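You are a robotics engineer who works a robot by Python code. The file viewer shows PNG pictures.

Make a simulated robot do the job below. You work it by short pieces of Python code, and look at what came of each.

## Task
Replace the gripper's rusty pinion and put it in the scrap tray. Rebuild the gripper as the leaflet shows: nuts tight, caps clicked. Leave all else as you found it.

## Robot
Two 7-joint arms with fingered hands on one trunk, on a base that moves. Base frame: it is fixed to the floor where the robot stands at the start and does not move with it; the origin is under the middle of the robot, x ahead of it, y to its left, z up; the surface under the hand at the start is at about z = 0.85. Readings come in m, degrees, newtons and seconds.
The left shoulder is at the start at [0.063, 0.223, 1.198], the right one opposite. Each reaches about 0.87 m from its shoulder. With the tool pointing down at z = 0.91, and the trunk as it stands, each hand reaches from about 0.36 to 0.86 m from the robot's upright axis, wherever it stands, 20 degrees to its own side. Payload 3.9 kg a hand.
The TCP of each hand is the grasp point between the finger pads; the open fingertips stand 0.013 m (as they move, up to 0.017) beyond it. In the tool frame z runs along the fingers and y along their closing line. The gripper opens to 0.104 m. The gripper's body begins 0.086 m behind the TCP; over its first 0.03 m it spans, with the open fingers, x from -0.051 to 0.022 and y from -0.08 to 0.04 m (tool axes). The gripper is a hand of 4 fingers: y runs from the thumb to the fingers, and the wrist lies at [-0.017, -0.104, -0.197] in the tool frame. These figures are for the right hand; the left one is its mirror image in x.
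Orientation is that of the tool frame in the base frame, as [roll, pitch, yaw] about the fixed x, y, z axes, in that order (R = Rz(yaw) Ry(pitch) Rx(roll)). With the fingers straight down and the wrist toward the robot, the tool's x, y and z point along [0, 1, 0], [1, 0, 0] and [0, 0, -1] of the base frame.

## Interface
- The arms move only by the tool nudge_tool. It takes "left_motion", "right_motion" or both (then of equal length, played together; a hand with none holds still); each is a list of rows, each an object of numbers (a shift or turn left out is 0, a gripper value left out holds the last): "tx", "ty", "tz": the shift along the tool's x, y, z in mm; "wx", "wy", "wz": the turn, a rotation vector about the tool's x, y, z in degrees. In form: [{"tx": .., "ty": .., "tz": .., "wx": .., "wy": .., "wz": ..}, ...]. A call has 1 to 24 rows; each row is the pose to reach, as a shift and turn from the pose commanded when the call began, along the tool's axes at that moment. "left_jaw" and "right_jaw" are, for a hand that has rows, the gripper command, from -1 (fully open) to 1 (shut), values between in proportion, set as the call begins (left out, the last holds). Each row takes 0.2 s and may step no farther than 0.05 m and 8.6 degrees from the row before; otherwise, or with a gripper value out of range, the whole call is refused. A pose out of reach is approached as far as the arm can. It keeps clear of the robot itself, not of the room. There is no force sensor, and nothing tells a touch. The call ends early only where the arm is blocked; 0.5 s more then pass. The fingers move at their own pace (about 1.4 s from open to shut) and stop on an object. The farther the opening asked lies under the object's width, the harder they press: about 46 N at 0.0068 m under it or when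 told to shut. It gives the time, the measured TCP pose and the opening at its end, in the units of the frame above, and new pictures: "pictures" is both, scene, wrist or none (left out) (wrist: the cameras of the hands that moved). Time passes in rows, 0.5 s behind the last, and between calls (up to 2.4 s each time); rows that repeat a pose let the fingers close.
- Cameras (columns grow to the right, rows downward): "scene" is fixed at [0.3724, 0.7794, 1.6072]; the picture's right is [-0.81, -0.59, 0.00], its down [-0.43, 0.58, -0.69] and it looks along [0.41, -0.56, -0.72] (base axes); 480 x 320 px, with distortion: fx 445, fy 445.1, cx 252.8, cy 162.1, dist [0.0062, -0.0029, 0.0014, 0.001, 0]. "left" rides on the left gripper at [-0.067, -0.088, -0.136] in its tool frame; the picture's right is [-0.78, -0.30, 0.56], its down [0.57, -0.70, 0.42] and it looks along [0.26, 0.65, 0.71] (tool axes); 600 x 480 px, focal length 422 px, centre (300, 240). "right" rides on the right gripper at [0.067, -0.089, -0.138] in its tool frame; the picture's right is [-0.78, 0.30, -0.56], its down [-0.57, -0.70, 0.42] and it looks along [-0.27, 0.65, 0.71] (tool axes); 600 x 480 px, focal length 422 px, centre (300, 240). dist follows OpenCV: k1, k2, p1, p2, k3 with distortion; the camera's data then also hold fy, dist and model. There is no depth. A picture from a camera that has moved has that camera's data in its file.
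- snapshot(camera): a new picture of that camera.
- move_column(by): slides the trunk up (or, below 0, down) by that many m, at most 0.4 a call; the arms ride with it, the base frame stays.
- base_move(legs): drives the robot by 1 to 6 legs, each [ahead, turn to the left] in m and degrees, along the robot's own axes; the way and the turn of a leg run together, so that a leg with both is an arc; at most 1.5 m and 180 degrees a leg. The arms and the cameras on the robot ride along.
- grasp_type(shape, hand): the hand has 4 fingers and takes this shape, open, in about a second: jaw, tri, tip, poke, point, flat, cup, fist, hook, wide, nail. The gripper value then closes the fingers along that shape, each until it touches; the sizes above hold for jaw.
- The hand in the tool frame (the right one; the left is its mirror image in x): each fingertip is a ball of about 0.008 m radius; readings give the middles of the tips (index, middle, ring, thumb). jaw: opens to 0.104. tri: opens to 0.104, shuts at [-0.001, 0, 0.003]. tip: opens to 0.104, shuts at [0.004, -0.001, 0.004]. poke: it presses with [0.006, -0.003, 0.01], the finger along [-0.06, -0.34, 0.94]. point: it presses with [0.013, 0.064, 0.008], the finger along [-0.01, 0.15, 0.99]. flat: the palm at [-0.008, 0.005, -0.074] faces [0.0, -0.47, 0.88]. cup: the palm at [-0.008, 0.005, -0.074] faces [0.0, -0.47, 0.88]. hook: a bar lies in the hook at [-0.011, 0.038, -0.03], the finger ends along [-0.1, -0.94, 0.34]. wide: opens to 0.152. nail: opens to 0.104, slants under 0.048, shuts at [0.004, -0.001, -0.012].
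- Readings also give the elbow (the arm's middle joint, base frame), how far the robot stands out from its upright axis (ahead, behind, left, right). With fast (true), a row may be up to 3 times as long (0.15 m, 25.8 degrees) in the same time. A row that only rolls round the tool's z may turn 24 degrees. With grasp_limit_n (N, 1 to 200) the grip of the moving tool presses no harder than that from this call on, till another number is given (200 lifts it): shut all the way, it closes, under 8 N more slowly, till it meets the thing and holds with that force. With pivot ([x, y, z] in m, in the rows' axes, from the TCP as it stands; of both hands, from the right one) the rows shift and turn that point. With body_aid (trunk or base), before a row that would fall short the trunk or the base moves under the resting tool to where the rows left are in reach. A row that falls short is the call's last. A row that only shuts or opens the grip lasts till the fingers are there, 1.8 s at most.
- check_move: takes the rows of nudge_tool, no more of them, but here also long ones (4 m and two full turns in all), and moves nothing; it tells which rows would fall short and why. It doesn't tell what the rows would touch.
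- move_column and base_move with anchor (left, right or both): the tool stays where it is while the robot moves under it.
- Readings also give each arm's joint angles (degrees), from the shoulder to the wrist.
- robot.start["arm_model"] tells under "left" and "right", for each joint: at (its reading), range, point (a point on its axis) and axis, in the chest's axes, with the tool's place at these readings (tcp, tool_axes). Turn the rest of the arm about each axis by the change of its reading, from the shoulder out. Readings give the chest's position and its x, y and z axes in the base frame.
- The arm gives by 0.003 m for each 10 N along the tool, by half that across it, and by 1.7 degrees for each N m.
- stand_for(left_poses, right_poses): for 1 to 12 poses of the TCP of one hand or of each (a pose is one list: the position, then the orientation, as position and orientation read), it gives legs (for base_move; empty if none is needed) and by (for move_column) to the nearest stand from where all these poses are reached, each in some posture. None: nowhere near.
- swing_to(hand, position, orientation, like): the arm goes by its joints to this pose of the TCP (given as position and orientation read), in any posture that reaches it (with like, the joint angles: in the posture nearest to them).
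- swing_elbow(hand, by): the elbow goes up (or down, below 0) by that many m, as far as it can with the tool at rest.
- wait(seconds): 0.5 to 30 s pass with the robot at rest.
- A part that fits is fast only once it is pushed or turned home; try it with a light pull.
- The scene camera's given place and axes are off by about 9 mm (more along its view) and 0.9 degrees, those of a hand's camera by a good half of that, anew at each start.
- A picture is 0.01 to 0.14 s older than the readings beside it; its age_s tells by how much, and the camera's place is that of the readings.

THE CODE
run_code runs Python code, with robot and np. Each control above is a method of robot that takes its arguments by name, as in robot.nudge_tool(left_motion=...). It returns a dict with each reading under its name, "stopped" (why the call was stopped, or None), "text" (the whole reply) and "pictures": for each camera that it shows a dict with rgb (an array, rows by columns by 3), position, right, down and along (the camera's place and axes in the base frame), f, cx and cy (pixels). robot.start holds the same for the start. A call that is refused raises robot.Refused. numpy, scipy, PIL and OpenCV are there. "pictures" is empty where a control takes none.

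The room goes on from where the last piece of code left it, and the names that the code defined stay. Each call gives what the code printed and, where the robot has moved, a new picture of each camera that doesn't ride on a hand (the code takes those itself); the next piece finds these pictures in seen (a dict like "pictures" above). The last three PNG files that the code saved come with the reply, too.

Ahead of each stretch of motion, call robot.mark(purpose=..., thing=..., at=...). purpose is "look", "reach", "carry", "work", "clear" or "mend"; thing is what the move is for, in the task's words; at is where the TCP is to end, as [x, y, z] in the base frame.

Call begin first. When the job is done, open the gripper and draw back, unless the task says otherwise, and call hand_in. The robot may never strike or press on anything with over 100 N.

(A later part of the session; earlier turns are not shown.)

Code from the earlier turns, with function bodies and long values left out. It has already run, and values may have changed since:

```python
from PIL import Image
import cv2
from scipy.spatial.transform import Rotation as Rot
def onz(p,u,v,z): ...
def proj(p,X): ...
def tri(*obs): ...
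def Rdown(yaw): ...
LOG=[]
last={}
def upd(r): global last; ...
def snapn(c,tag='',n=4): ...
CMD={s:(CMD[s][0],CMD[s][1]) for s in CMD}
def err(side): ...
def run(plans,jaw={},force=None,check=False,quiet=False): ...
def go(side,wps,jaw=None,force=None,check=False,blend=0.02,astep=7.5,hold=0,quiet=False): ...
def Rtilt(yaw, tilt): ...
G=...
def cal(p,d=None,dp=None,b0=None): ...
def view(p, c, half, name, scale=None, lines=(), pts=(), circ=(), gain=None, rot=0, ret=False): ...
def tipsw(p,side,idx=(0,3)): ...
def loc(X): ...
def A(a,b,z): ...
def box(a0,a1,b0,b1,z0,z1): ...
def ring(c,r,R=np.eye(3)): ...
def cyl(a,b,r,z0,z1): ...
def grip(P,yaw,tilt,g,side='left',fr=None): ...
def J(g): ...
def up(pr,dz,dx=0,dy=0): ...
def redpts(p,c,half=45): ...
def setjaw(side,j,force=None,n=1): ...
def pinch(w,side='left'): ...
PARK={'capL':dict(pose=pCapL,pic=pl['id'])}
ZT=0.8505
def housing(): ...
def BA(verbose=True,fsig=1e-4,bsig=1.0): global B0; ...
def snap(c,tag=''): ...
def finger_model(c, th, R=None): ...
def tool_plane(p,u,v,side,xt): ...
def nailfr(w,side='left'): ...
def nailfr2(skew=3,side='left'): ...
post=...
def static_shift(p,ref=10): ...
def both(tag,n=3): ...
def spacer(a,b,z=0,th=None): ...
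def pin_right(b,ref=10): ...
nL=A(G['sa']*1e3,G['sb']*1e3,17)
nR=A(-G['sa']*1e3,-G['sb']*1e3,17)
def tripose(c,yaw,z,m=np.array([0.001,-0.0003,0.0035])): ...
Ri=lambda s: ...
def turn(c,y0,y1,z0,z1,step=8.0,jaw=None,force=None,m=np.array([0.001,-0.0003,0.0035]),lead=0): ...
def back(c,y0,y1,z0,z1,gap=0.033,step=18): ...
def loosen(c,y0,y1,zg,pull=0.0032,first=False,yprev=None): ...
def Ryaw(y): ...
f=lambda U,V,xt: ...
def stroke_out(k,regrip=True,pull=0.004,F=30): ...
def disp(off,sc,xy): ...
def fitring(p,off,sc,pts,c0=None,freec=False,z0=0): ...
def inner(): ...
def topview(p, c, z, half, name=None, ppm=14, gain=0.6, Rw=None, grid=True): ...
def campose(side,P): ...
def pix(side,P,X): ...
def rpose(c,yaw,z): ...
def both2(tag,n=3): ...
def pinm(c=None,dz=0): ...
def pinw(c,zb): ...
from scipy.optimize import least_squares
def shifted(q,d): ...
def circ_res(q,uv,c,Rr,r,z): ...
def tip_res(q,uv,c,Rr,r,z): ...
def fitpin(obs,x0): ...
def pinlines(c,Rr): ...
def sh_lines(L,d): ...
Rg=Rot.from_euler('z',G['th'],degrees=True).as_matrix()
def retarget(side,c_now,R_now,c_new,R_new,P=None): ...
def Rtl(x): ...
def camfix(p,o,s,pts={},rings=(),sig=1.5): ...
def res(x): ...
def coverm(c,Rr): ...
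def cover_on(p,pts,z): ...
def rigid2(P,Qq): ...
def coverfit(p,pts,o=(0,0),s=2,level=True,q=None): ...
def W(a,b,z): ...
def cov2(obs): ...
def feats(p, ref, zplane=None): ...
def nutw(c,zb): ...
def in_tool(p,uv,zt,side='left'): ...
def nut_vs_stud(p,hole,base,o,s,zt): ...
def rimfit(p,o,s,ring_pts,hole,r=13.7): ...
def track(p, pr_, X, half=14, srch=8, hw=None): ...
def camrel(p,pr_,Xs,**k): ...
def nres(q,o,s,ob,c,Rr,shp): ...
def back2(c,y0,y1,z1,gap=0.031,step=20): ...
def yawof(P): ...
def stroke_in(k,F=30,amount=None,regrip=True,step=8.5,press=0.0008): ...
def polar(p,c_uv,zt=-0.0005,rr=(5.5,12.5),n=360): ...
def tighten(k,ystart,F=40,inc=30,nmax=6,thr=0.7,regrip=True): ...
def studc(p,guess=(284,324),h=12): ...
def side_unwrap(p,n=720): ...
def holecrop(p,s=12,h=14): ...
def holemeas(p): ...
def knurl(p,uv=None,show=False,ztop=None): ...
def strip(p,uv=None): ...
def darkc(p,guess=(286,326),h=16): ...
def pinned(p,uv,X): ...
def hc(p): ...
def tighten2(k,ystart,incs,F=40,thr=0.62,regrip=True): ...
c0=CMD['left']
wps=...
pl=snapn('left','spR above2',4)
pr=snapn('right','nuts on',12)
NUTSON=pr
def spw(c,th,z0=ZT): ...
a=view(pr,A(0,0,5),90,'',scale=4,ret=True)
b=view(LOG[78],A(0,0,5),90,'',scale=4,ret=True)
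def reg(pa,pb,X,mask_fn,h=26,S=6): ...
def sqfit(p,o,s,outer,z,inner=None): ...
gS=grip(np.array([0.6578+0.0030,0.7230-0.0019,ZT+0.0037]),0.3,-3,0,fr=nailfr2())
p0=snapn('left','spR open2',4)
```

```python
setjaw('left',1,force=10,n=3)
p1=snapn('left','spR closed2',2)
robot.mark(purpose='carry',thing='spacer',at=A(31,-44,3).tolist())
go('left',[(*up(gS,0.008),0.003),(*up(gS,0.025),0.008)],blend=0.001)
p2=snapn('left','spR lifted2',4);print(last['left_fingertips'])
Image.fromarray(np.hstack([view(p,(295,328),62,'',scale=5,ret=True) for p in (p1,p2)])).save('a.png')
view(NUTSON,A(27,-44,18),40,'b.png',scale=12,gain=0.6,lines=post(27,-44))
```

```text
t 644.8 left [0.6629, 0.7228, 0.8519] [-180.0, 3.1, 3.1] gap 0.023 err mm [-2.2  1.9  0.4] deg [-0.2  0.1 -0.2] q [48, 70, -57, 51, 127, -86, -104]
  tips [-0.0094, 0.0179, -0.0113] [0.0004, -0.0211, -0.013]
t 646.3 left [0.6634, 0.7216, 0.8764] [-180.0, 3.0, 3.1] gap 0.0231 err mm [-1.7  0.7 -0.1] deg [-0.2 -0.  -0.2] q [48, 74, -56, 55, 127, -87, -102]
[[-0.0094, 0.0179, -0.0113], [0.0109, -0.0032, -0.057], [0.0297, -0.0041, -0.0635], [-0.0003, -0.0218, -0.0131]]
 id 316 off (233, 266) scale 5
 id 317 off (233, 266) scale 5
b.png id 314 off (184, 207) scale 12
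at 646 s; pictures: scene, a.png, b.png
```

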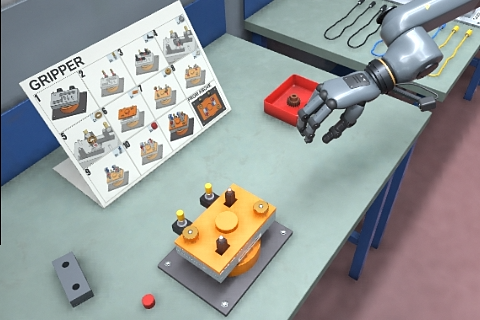

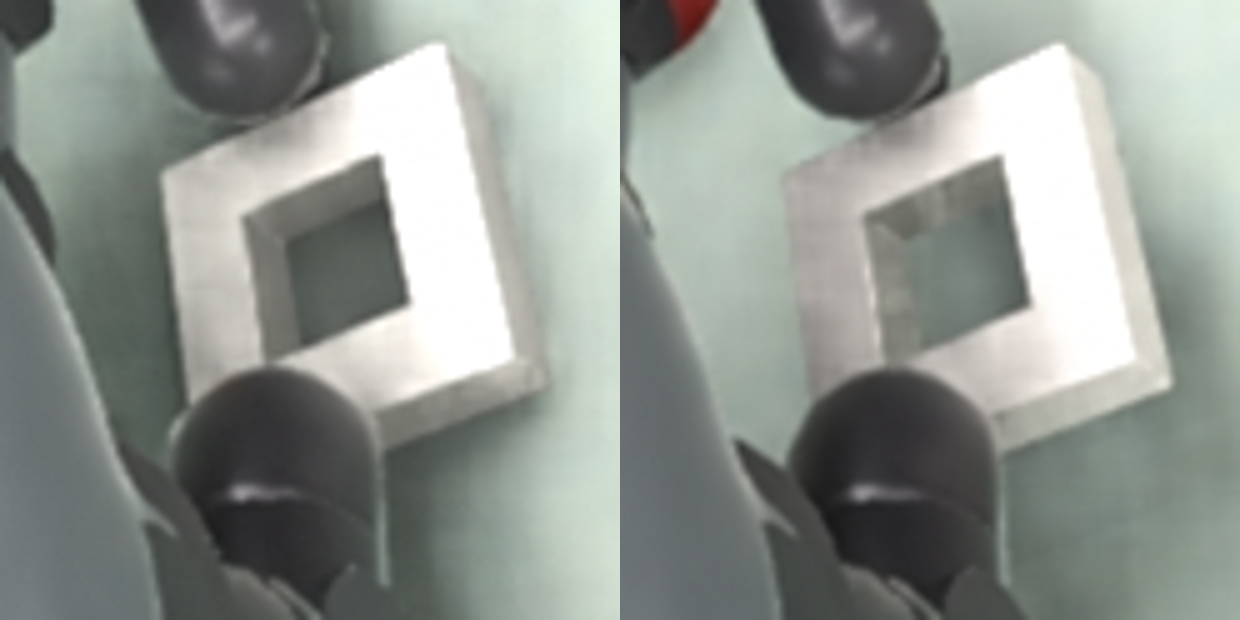

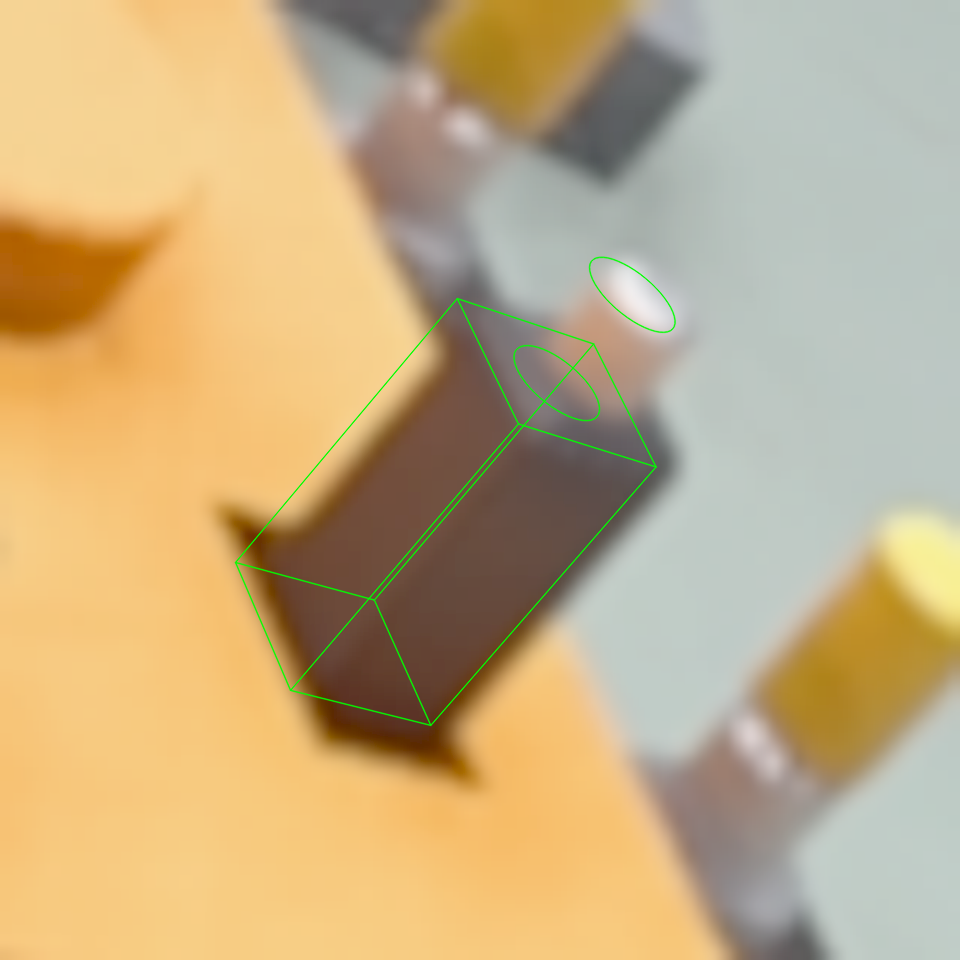

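```python
SPK={'o1':(1,1,15,8),'o2':(-1,1,15,8),'o3':(-1,-1,15,8),'o4':(1,-1,15,8),'i1':(1,1,7.25,8),'i2':(-1,1,7.25,8),'i3':(-1,-1,7.25,8),'i4':(1,-1,7.25,8),'b1':(1,1,15,0),'b2':(-1,1,15,0),'b3':(-1,-1,15,0),'b4':(1,-1,15,0),'j1':(1,1,7.25,0),'j2':(-1,1,7.25,0),'j3':(-1,-1,7.25,0),'j4':(1,-1,7.25,0)}
def sppt(k): a,b,h,z=SPK[k];return np.array([a*h,b*h,z])/1000
def spfit(obs,c0,zprior=None,tiltw=0.0):
    def res(x):
        c=c0+x[:3]/1000;Rr=Rot.from_rotvec([x[4],x[5],0],degrees=True).as_matrix()@Rot.from_euler('z',x[3],degrees=True).as_matrix()
        r=np.ravel([proj(q,c+Rr@sppt(k))-disp(o,s,xy) for q,o,s,pts in obs for k,xy in pts.items()])
        res.out=(c,Rr)
        return np.r_[r,x[4:]*tiltw,[] if zprior is None else [(c[2]-zprior[0])*1e3/zprior[1]*0.5]]
    r=least_squares(res,np.zeros(6));res(r.x);c,Rr=res.out;print('spacer',loc(c),'yaw',round(r.x[3]-G['th'],2),'tilt',r.x[4:].round(2),'rms',np.sqrt(np.mean(r.fun**2)).round(2));return c,Rr
# at tool yaw 0: picture left = +a, picture up = -b
x,Rr=p2['poses']['left']
cS,RS=spfit([(cal(p2),(233,266),5,{'o4':(163,180),'o3':(443,42),'o2':(517,362),'i4':(243,215),'i3':(382,153),'i2':(410,305),'b2':(553,385),'j4':(287,240)})],x+[-0.004,0,-0.001],(x[2]-0.0014,0.5),0.3)
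print('in hand',(cS-x)*1e3)
for i in (72,74): print(i,LOG[i]['cmd']['left'][0],LOG[i]['poses']['left'][0],yawof(LOG[i]['cmd']['left']))
tgt=retarget('left',cS,RS,A(27.6,-45.3,31),Rg,(x,CMD['left'][1]));print(tgt[0],yawof(tgt))
hv=up(tgt,0,0.001,-0.0008)
wps=[(np.array([0.67,0.70,0.99]),gS[1],0.025,0.04),(np.array([0.725,0.47,1.01]),hv[1],0.03),(*up(hv,0.025),0.025,0.012),(*up(hv,0.0085),0.006)]
go('left',wps,blend=0.04)
pl,pr=both('spR hover',6);print(last['left_fingertips'])
view(pl,(300,330),62,'a.png',scale=8,gain=0.8)
view(pr,A(27,-45,32),42,'b.png',scale=12,gain=0.7)
```

```text
spacer [-56.  304.1 -65.9] yaw -5.64 tilt [-0.1  -0.09] rms 0.55
in hand [-5.1619  0.2067 -1.6043]
72 [0.7438 0.3724 0.9412] [0.7439 0.3737 0.9414] 1.3842681007097883
74 [0.7438 0.3722 0.9842] [0.7438 0.3728 0.9827] 4.884268100709788
[0.7432 0.3719 0.9733] 8.953325034903555
t 650.7 left [0.7435, 0.3721, 0.9821] [-179.6, 3.2, 9.0] gap 0.0227 err mm [-0.7  1.   0.3] deg [0.1 0.1 0. ] q [66, 63, -61, 93, 114, -64, -44]
observer shift [0.7066 1.3392] 0.9671334831710398
[[-0.0094, 0.0179, -0.0113], [0.0111, -0.0017, -0.0587], [0.0297, -0.0041, -0.0635], [-0.0012, -0.0222, -0.0128]]
a.png id 318 off (238, 268) scale 8
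b.png id 319 off (192, 194) scale 12
at 651 s; pictures: scene, a.png, b.png
```

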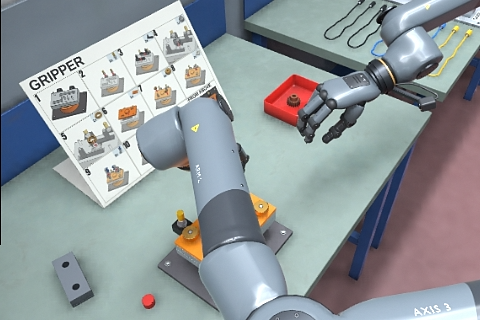

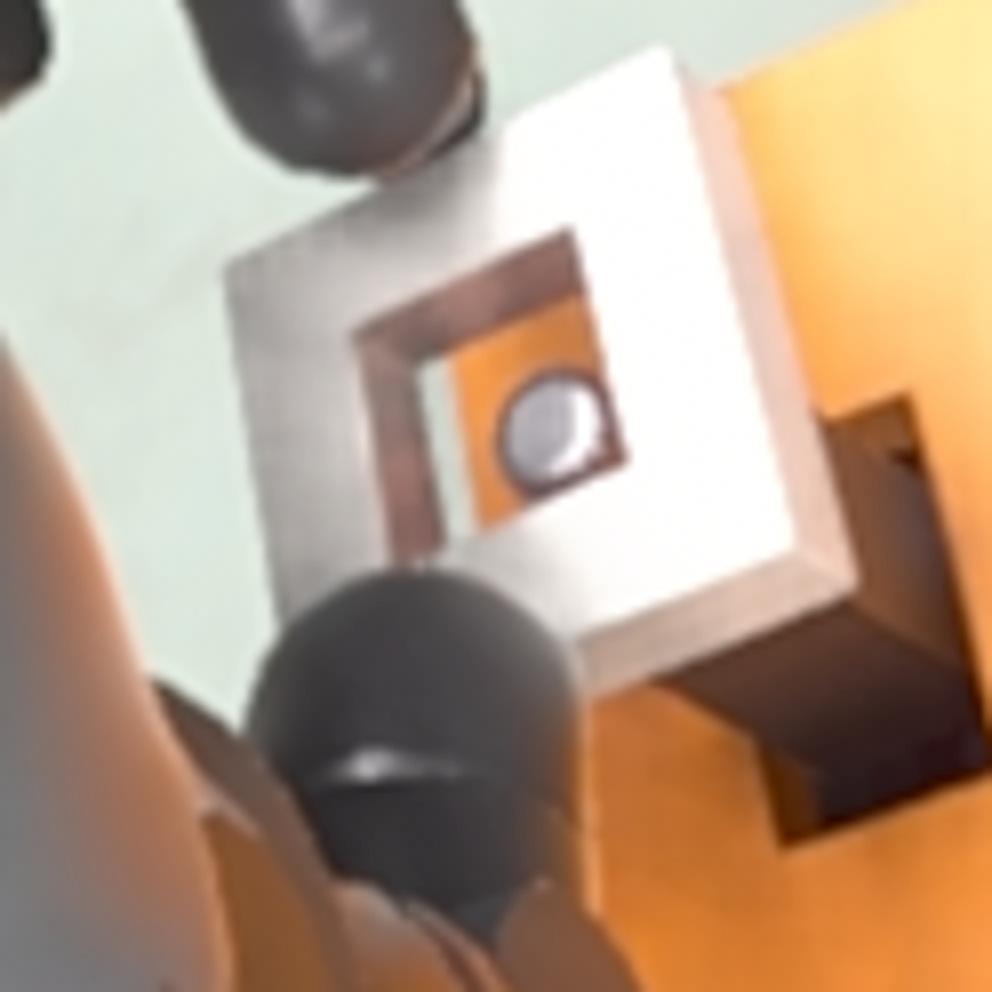

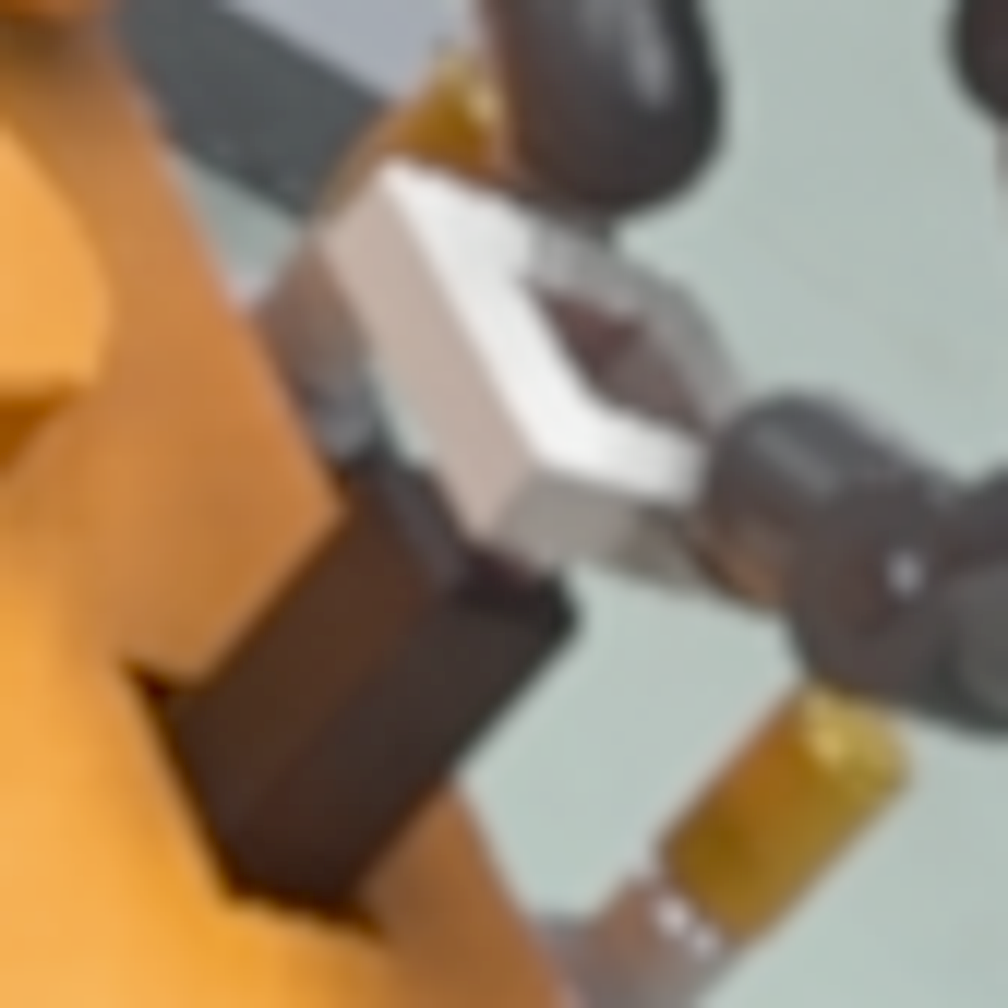

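```python
def camfix2(p,o,s,pts,sig=1.5): return camfix(p,o,s,pts,sig=sig)
qL,dL=camfix(pl,(238,268),8,{(19.3,-57.4,0):(915,388),(34.3,-32.5,0):(782,855)})
qR,dR=camfix(pr,(192,194),12,{(19.3,-32.5,0):(122,655),(34.3,-57.4,0):(388,940)},sig=0.8)
q14,_=camfix(NUTSON,(184,207),12,{(19.3,-32.5,0):(213,500),(34.3,-57.4,0):(488,790)},sig=0.8)
X,e=tri((qL,*disp((238,268),8,(555,428))),(q14,*disp((184,207),12,(638,290))));print('stud',loc(X),e)
print(loc(onz(qL,*disp((238,268),8,(555,428)),G['zc']+0.0365)),loc(onz(q14,*disp((184,207),12,(638,290)),G['zc']+0.0365)))
cS,RS=spfit([(qL,(238,268),8,{'o4':(222,268),'o3':(662,45),'o2':(797,548),'i4':(352,333),'i3':(572,226),'i2':(630,460),'b2':(858,588),'j4':(415,368)}),(qR,(192,194),12,{'o2':(388,165),'b2':(322,238),'o3':(538,467),'b3':(482,540),'i2':(527,283),'i3':(592,395)})],A(27,-45,39))
pa,pb=loc(X)[:2]
def postm(a,b,h=6.75): return box(a-h,a+h,b-h,b+h,0,26.5)+cyl(a,b,3.7,27.5,36.5)
def spl(c,Rr): return [[c+Rr@sppt(t+k) for k in '12341'] for t in 'oib']
view(pl,(300,330),62,'a.png',scale=8,gain=0.8,lines=sh_lines(postm(pa,pb)+spl(cS,RS),dL))
view(pr,(234,236),42,'b.png',scale=12,gain=0.7,lines=sh_lines(postm(pa,pb)+spl(cS,RS),dR))
```

```text
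cam 318 [ 0.36  0.16 -1.88] rms 0.72
cam 319 [-0.51 -0.18 -1.08] rms 0.37
cam 314 [-0.51 -0.01 -0.87] rms 0.37
stud [ 26.3 -45.1  37. ] [0.0006, 0.0006]
[ 27.1 -45.8  36.5] [ 26.1 -44.6  36.5]
spacer [ 26.9 -44.8  37. ] yaw 1.62 tilt [ 0.39 -0.05] rms 0.63
a.png id 318 off (238, 268) scale 8
b.png id 319 off (192, 194) scale 12
at 651 s; pictures: a.png, b.png
```

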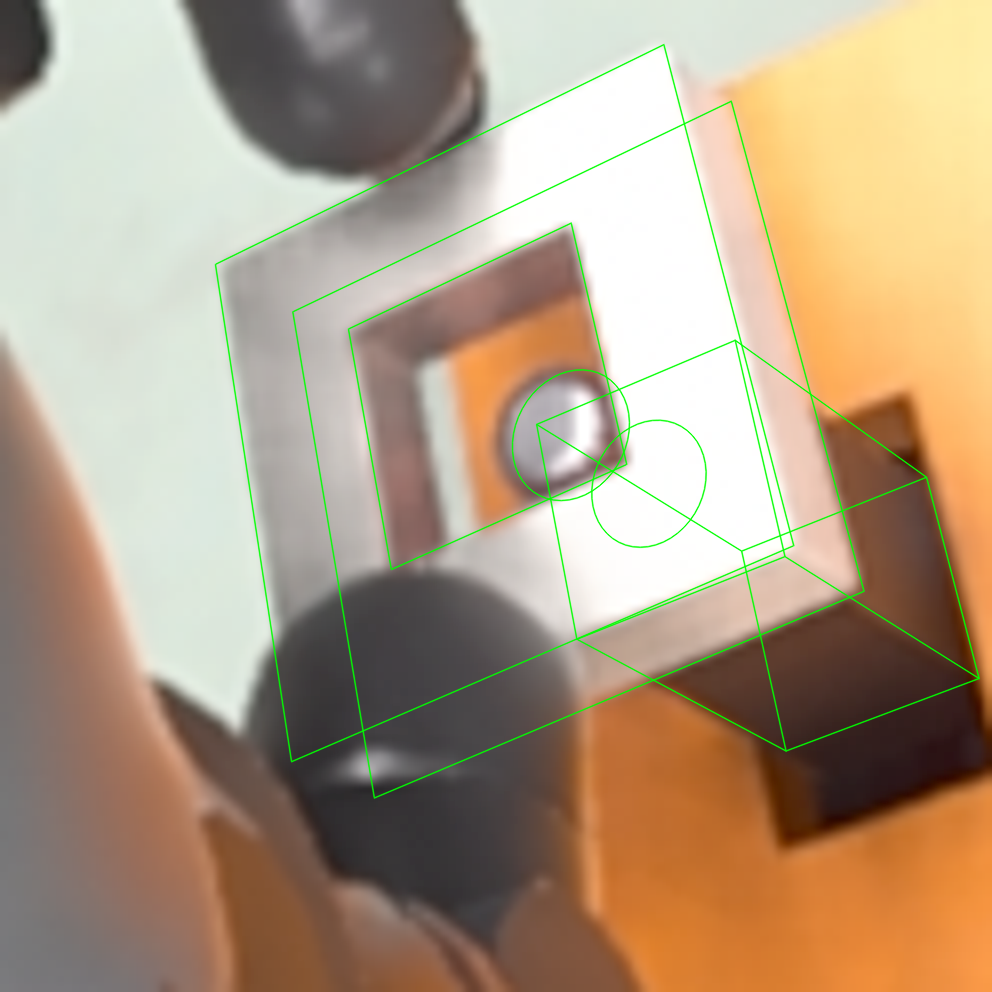

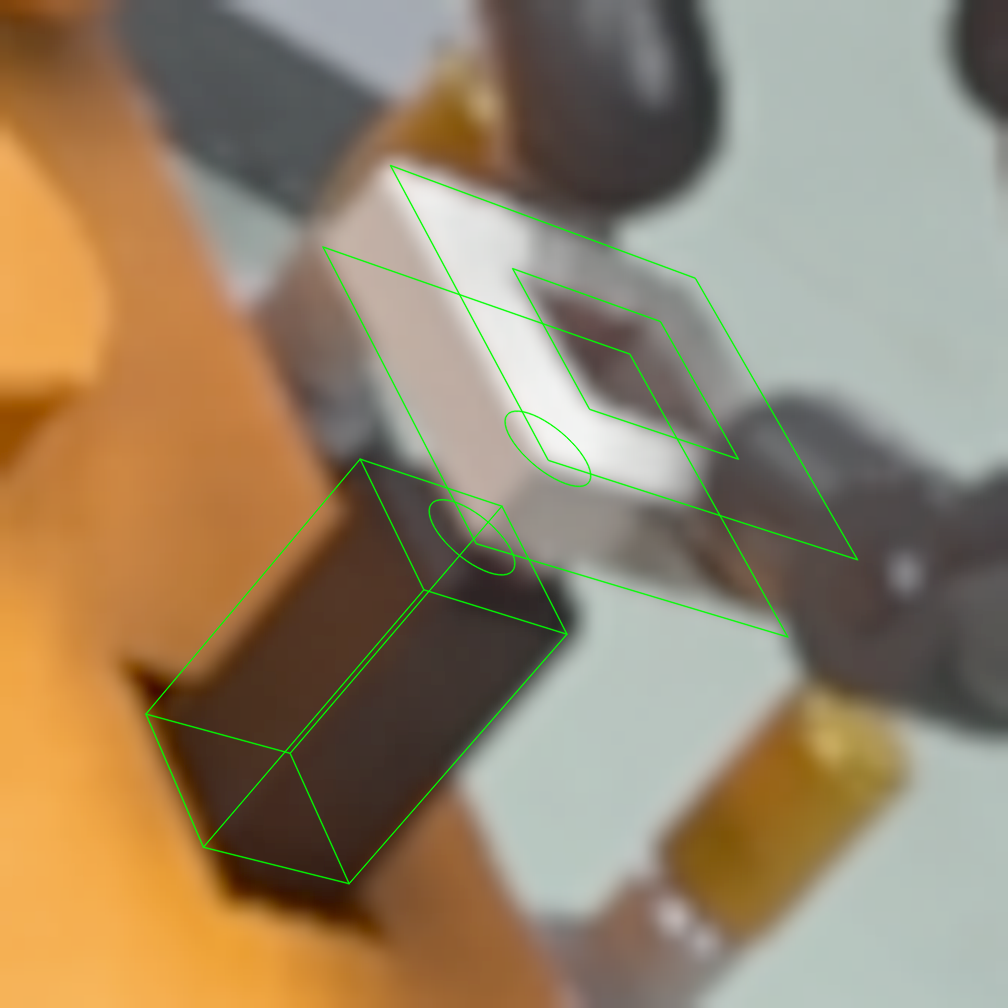

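```python
al=retarget('left',cS,RS,A(27.0,-45.6,0),Rg)
go('left',[(*up(al,0.031),0.003),(*up(al,0.022),0.0018)],blend=0.0005,astep=1.5)
pl,pr=both('spR entering',4);print(last['left_fingertips'])
view(pl,(300,330),62,'a.png',scale=8,gain=0.8)
view(pr,(230,244),42,'b.png',scale=12,gain=0.7,lines=sh_lines(spl(A(27,-45.6,22),Rg),dR))
```

```text
t 652.7 left [0.745, 0.3709, 0.9676] [180.0, 2.9, 7.7] gap 0.0227 err mm [0.7 0.8 0.8] deg [ 0.2 -0.3  0.4] q [64, 62, -61, 92, 113, -64, -47]
[[-0.0094, 0.0179, -0.0113], [0.0111, -0.0017, -0.0587], [0.0297, -0.0041, -0.0635], [-0.0012, -0.0222, -0.0128]]
a.png id 320 off (238, 268) scale 8
b.png id 321 off (188, 202) scale 12
at 653 s; pictures: scene, a.png, b.png
```

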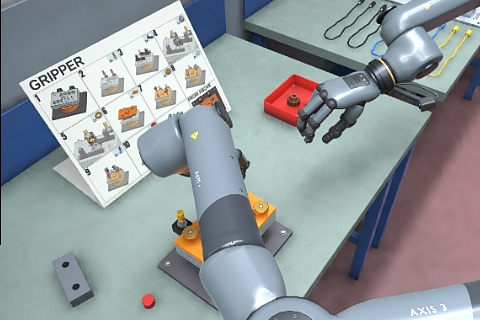

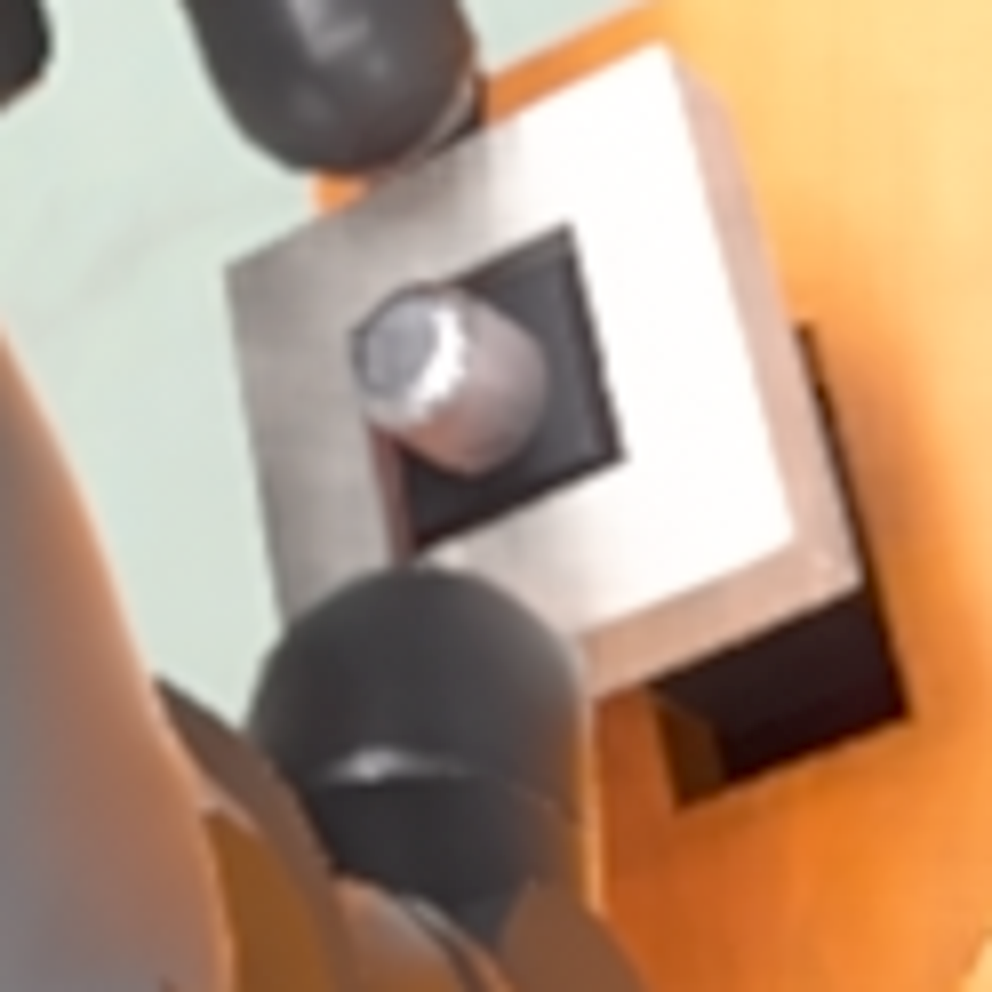

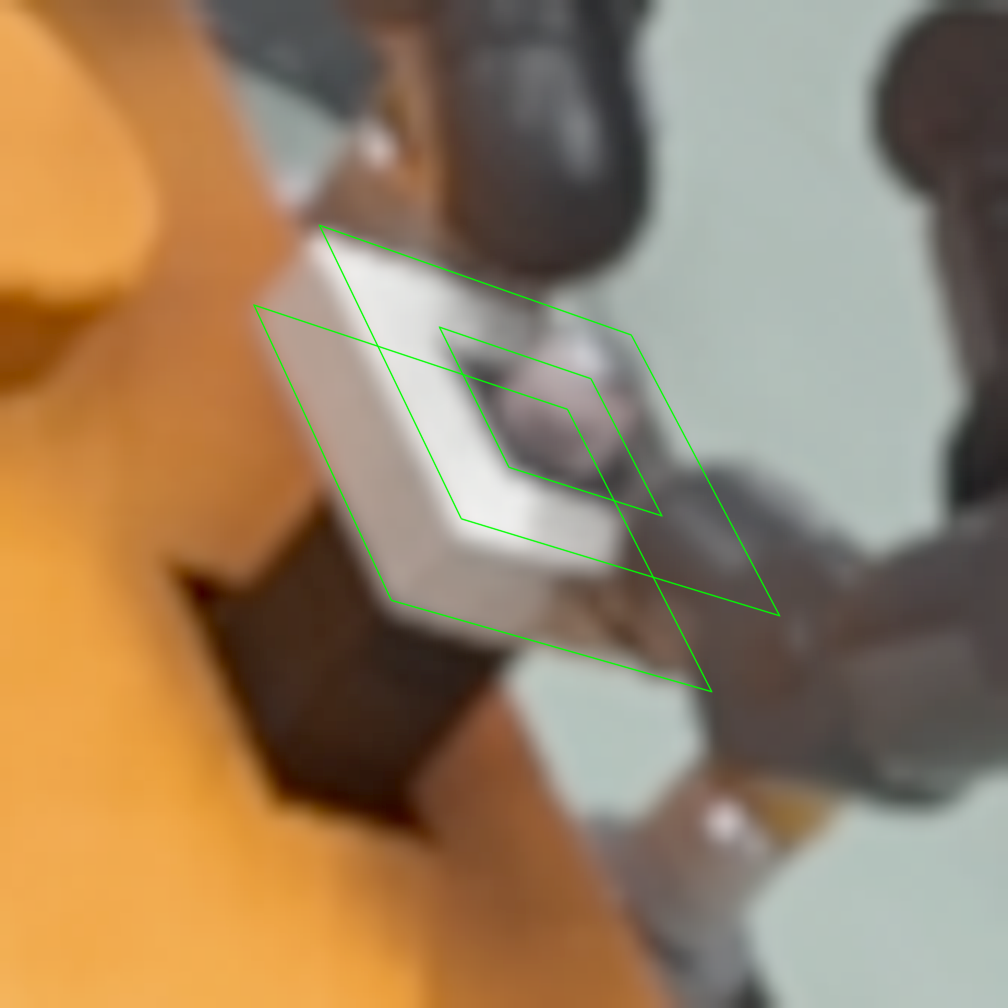

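```python
go('left',[(*up(al,-0.0015),0.004)])
robot.mark(purpose='clear',thing='spacer',at=up(al,0.06)[0].tolist())
setjaw('left',J(0.035),n=2)
p0=snapn('left','spR placed',2)
gS=grip(np.r_[PARK['spL']['c'][:2]+[0.001,-0.0005],ZT+0.0037],PARK['spL']['th']+93.0,-3,0,fr=nailfr2());print(gS[0],yawof(gS),PARK['spL']['pose'][0])
robot.mark(purpose='reach',thing='spacer',at=gS[0].tolist())
wps=[(*up(al,0.06),0.012,0.012),(np.array([0.68,0.52,1.012]),Rtilt(50,-3),0.035),(*up(gS,0.11,0.005,-0.015),0.035,0.03),(*up(gS,0.035),0.02)]
go('left',wps,blend=0.04)
pl=snapn('left','spL above2',4);pr=snapn('right','spR on',6);pin_right(pr);SPRON=pr
view(pl,np.r_[PARK['spL']['c'][:2],ZT],80,'a.png',scale=6,lines=spw(PARK['spL']['c'],-1))
a=view(pr,A(0,0,5),90,'',scale=4,ret=True);b=view(LOG[71],A(0,0,5),90,'',scale=4,ret=True);Image.fromarray(np.hstack([a,b])).save('b.png')
```

```text
t 654.4 left [0.7444, 0.371, 0.9446] [180.0, 2.8, 7.7] gap 0.022 err mm [0.1 0.9 1.3] deg [ 0.2 -0.4  0.4] q [64, 62, -63, 92, 114, -62, -48]
t 655.8 left [0.7435, 0.3712, 0.9439] [179.7, 3.3, 7.3] gap 0.0353 err mm [-0.8  1.1  0.6] deg [-0.2  0.1 -0. ] q [64, 61, -63, 91, 114, -62, -49]
  tips [-0.0087, 0.0252, -0.011] [-0.0002, -0.0268, -0.0122]
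[0.6068 0.6715 0.8515] 95.00410950193526 [0.605  0.672  0.8543]
t 660.4 left [0.6063, 0.6725, 0.8855] [-179.6, 2.9, 95.0] gap 0.0348 err mm [-0.5  1.  -1. ] deg [ 0.1  0.2 -0. ] q [40, 114, -86, 121, 24, -12, 83]
observer shift [0.675  1.2954] 0.9725708846297006
a.png id 323 off (255, 262) scale 6
 id 324 off (86, 125) scale 4
 id 71 off (86, 124) scale 4
at 660 s; pictures: scene, a.png, b.png
```

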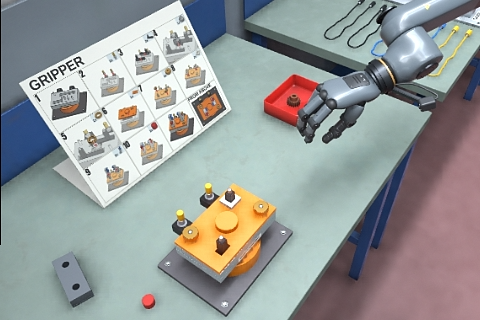

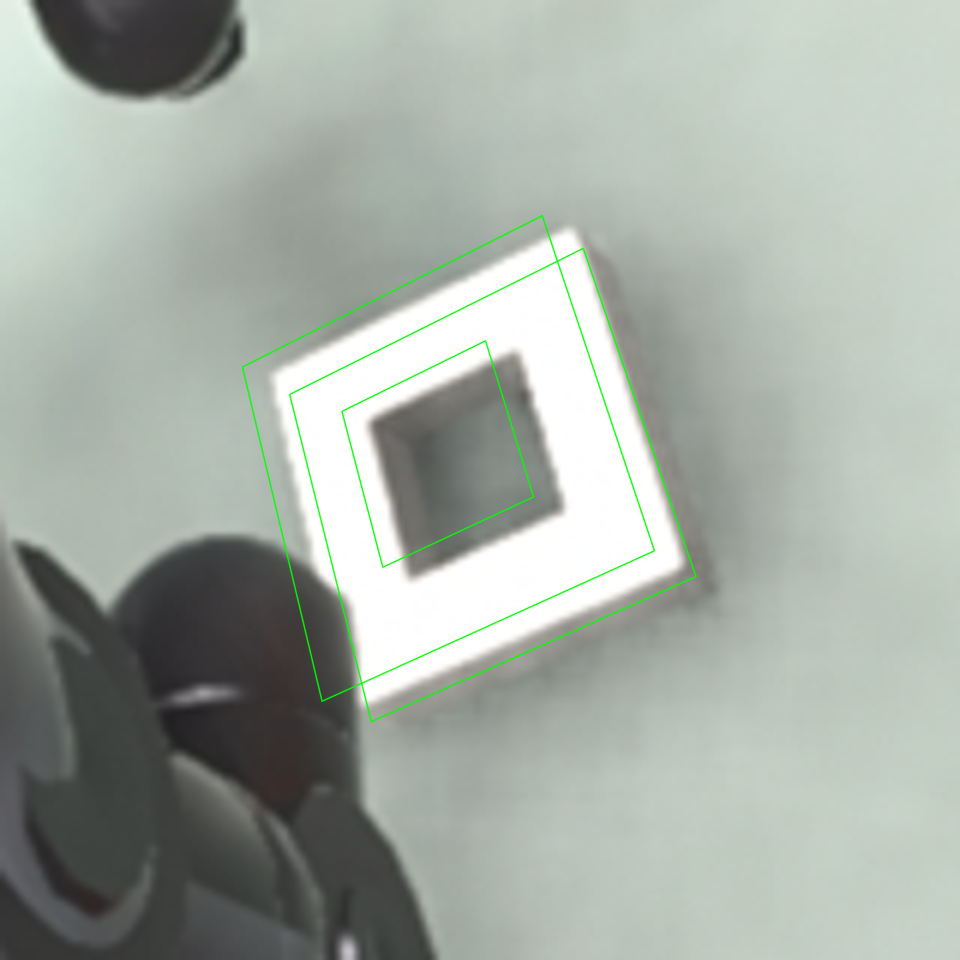

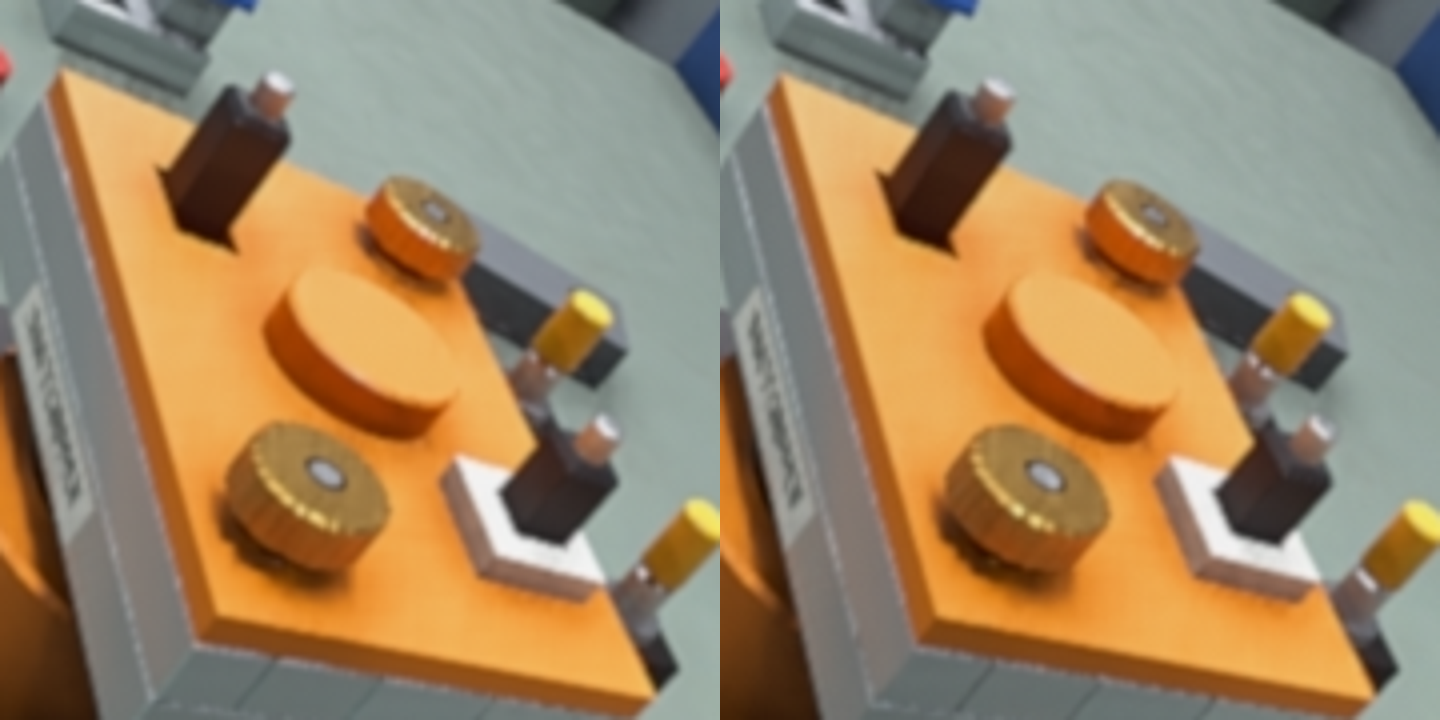

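```python
import inspect
print(sqfit(pl,(255,262),6,[(272,377),(573,226),(685,565),(365,710)],ZT+0.008))
print(sqfit(pl,(255,262),6,[(368,422),(519,350),(565,512),(411,580)],ZT+0.008))
print(gS[0],yawof(gS),CMD['left'][0],err('left'))
print(PARK)
Image.fromarray(pl['rgb']).resize((1200,960),Image.BICUBIC).save('a.png')
Image.fromarray(SPRON['rgb'] if isinstance(SPRON,dict) else LOG[SPRON]['rgb']).resize((1200,960),Image.BICUBIC).save('b.png')
```

```text
(array([0.6035, 0.6652]), np.float64(-0.6394385117975548), np.float64(29.47568469013139))
(array([0.6036, 0.6655]), np.float64(-1.7621310279891917), np.float64(14.17679386072479))
[0.6068 0.6715 0.8515] 95.00410950193526 [0.6068 0.6715 0.8865] (array([-0.5194,  1.01  , -0.9721]), array([ 0.0744,  0.25  , -0.0166]))
{'capL': {'pose': (array([0.7007, 0.6492, 0.8658]), array([[ 0.7322,  0.1287,  0.6688],
       [ 0.1948, -0.9805, -0.0247],
       [ 0.6526,  0.1484, -0.743 ]])), 'pic': 19}, 'capR': {'pose': (array([0.77  , 0.587 , 0.8647]), array([[ 0.9967,  0.0563, -0.0576],
       [ 0.0553, -0.9983, -0.0194],
       [-0.0586,  0.0162, -0.9981]])), 'pic': 26, 'top': array([0.7638, 0.5887, 0.8651])}, 'fingL': {'pose': (array([0.782 , 0.725 , 0.9232]), array([[-0.2409,  0.97  ,  0.032 ],
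       [ 0.9705,  0.241 , -0.0009],
       [-0.0086,  0.0308, -0.9995]])), 'pic': 34}, 'fingR': {'pose': (array([0.745 , 0.81  , 0.9235]), array([[-0.2578,  0.9657,  0.032 ],
       [ 0.9662,  0.2579, -0.0003],
       [-0.0086,  0.0308, -0.9995]])), 'pic': 41}, 'spL': {'pose': (array([0.605 , 0.672 , 0.8543]), array([[-0.0937,  0.9956,  0.0022],
       [ 0.9942,  0.0937, -0.0523],
       [-0.0523, -0.0027, -0.9986]])), 'pic': 70, 'c': array([0.6057, 0.6677, 0.8505]), 'th': -1.0}, 'spR': {'pose': (array([0.665 , 0.722 , 0.8527]), array([[ 0.995 ,  0.085 , -0.0523],
       [ 0.085 , -0.9964, -0.0017],
       [-0.0523, -0.0027, -0.9986]])), 'pic': 77, 'c': array([0.6587, 0.7218, 0.8505]), 'th': -1.0}, 'nutL': {'pose': (array([0.6912, 0.5861, 0.8658]), array([[-0.0872,  0.9962,  0.    ],
       [ 0.9962,  0.0872,  0.    ],
       [-0.    ,  0.    , -1.    ]])), 'pic': 114, 'c': array([0.6945, 0.5871, 0.867 ])}, 'nutR': {'pose': (array([0.6142, 0.5861, 0.8662]), array([[-0.0872,  0.9962,  0.    ],
       [ 0.9962,  0.0872,  0.    ],
       [-0.    ,  0.    , -1.    ]])), 'pic': 139, 'c': array([0.6147, 0.5872, 0.867 ])}, 'cover': {'pose': (array([0.6288, 0.8519, 0.8715]), array([[ 0.0122,  0.9999,  0.0017],
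       [ 0.9999, -0.0122, -0.    ],
       [ 0.    ,  0.0017, -1.    ]])), 'cmd': (array([0.628 , 0.85  , 0.8698]), array([[ 0.0108,  0.9999,  0.    ],
       [ 0.9999, -0.0108, -0.    ],
       [-0.    ,  0.    , -1.    ]])), 'pic': 151, 'pic2': 152}}
at 660 s; pictures: a.png, b.png
```

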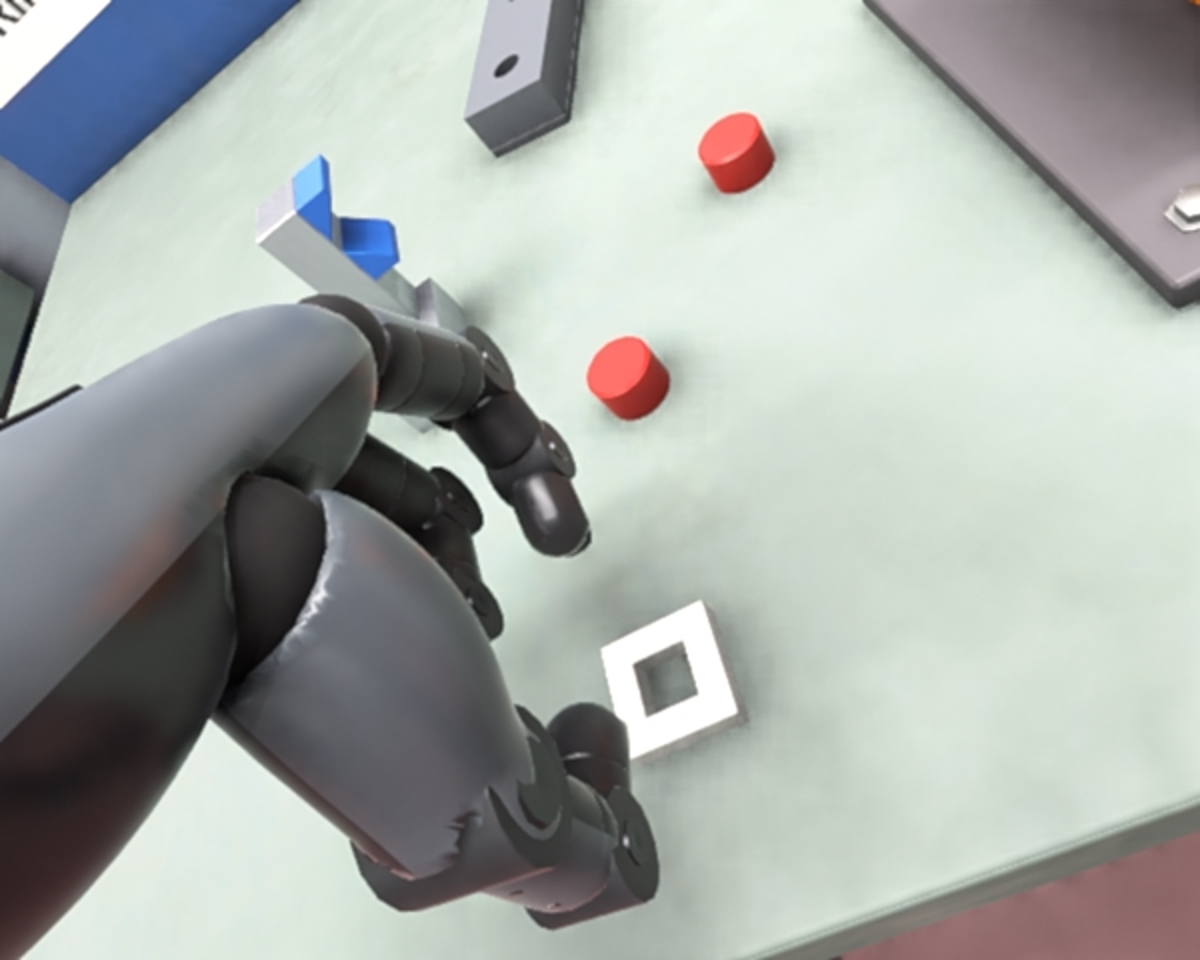

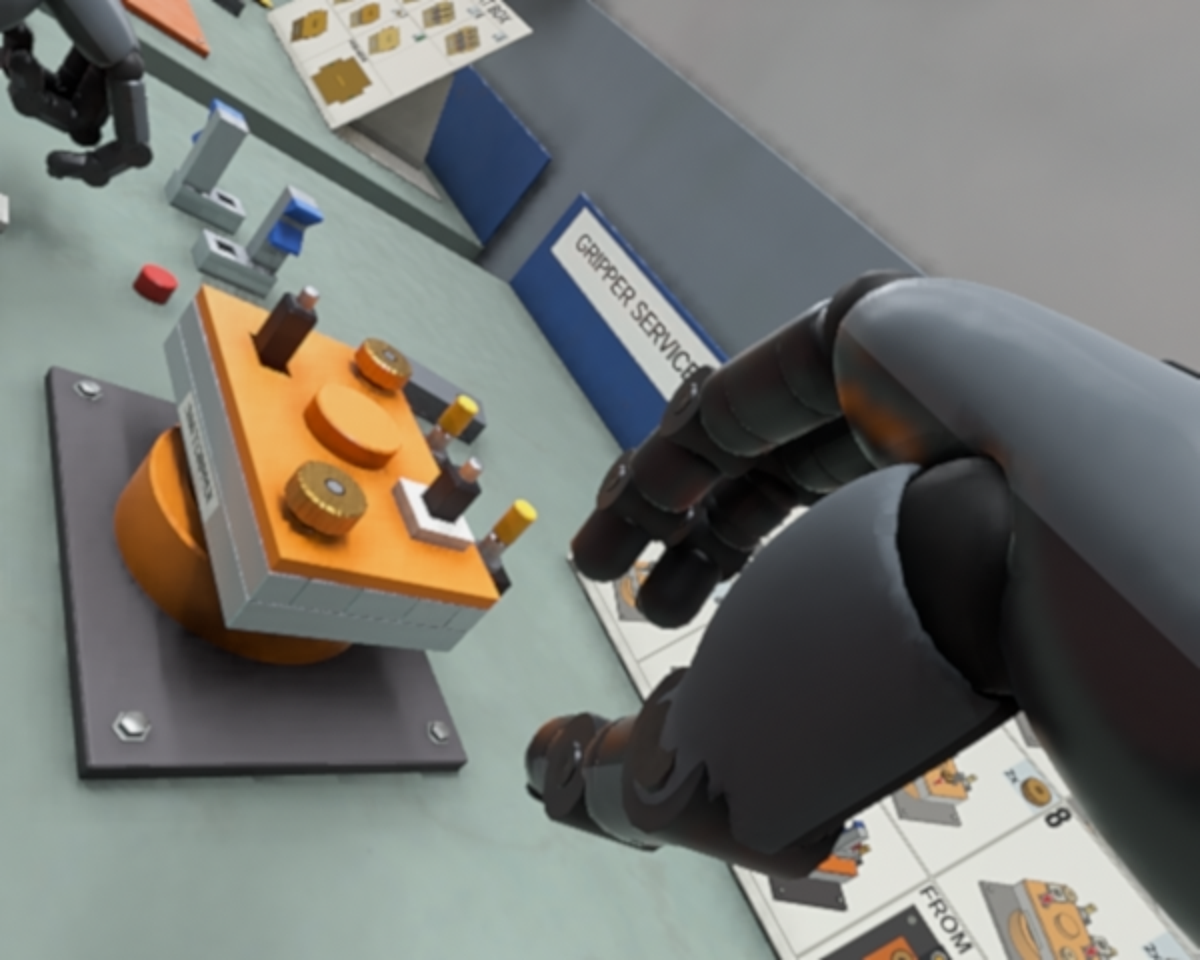

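```python
print(SPK)
p70=LOG[70]
c=np.array([0.6045,0.666,ZT])
a=view(p70,c+[0,0,.008],70,'a.png',scale=6,lines=spw(c,-1),ret=True)
b=view(pl,c+[0,0,.008],70,'a.png',scale=6,lines=spw(c,-1),ret=True)
Image.fromarray(np.hstack([a,b])).save('a.png')
print(p70['poses']['left'][0],p70['tips']['left'], pl['tips']['left'])
for i in range(316,325): print(i,LOG[i].get('tag'),LOG[i]['poses']['left'][0])
```

```text
{'o1': (1, 1, 15, 8), 'o2': (-1, 1, 15, 8), 'o3': (-1, -1, 15, 8), 'o4': (1, -1, 15, 8), 'i1': (1, 1, 7.25, 8), 'i2': (-1, 1, 7.25, 8), 'i3': (-1, -1, 7.25, 8), 'i4': (1, -1, 7.25, 8), 'b1': (1, 1, 15, 0), 'b2': (-1, 1, 15, 0), 'b3': (-1, -1, 15, 0), 'b4': (1, -1, 15, 0), 'j1': (1, 1, 7.25, 0), 'j2': (-1, 1, 7.25, 0), 'j3': (-1, -1, 7.25, 0), 'j4': (1, -1, 7.25, 0)}
a.png id 70 off (230, 250) scale 6
a.png id 323 off (261, 268) scale 6
[0.605  0.6725 0.8535] [[-0.0087  0.0238 -0.0116]
 [ 0.0107 -0.0025 -0.0467]
 [ 0.0296 -0.007  -0.0549]
 [ 0.0001 -0.0245 -0.0133]] [[-0.0087  0.0252 -0.011 ]
 [ 0.0109 -0.0048 -0.0464]
 [ 0.0296 -0.0071 -0.0541]
 [-0.0002 -0.0268 -0.0122]]
316 spR closed2 [0.6629 0.7228 0.8519]
317 spR lifted2 [0.6634 0.7216 0.8764]
318 spR hover [0.7435 0.3721 0.9821]
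319 spR hover [0.7435 0.3721 0.9821]
320 spR entering [0.745  0.3709 0.9676]
321 spR entering [0.745  0.3709 0.9676]
322 spR placed [0.7435 0.3712 0.9439]
323 spL above2 [0.6063 0.6725 0.8855]
324 spR on [0.6063 0.6725 0.8855]
at 660 s; pictures: a.png
```

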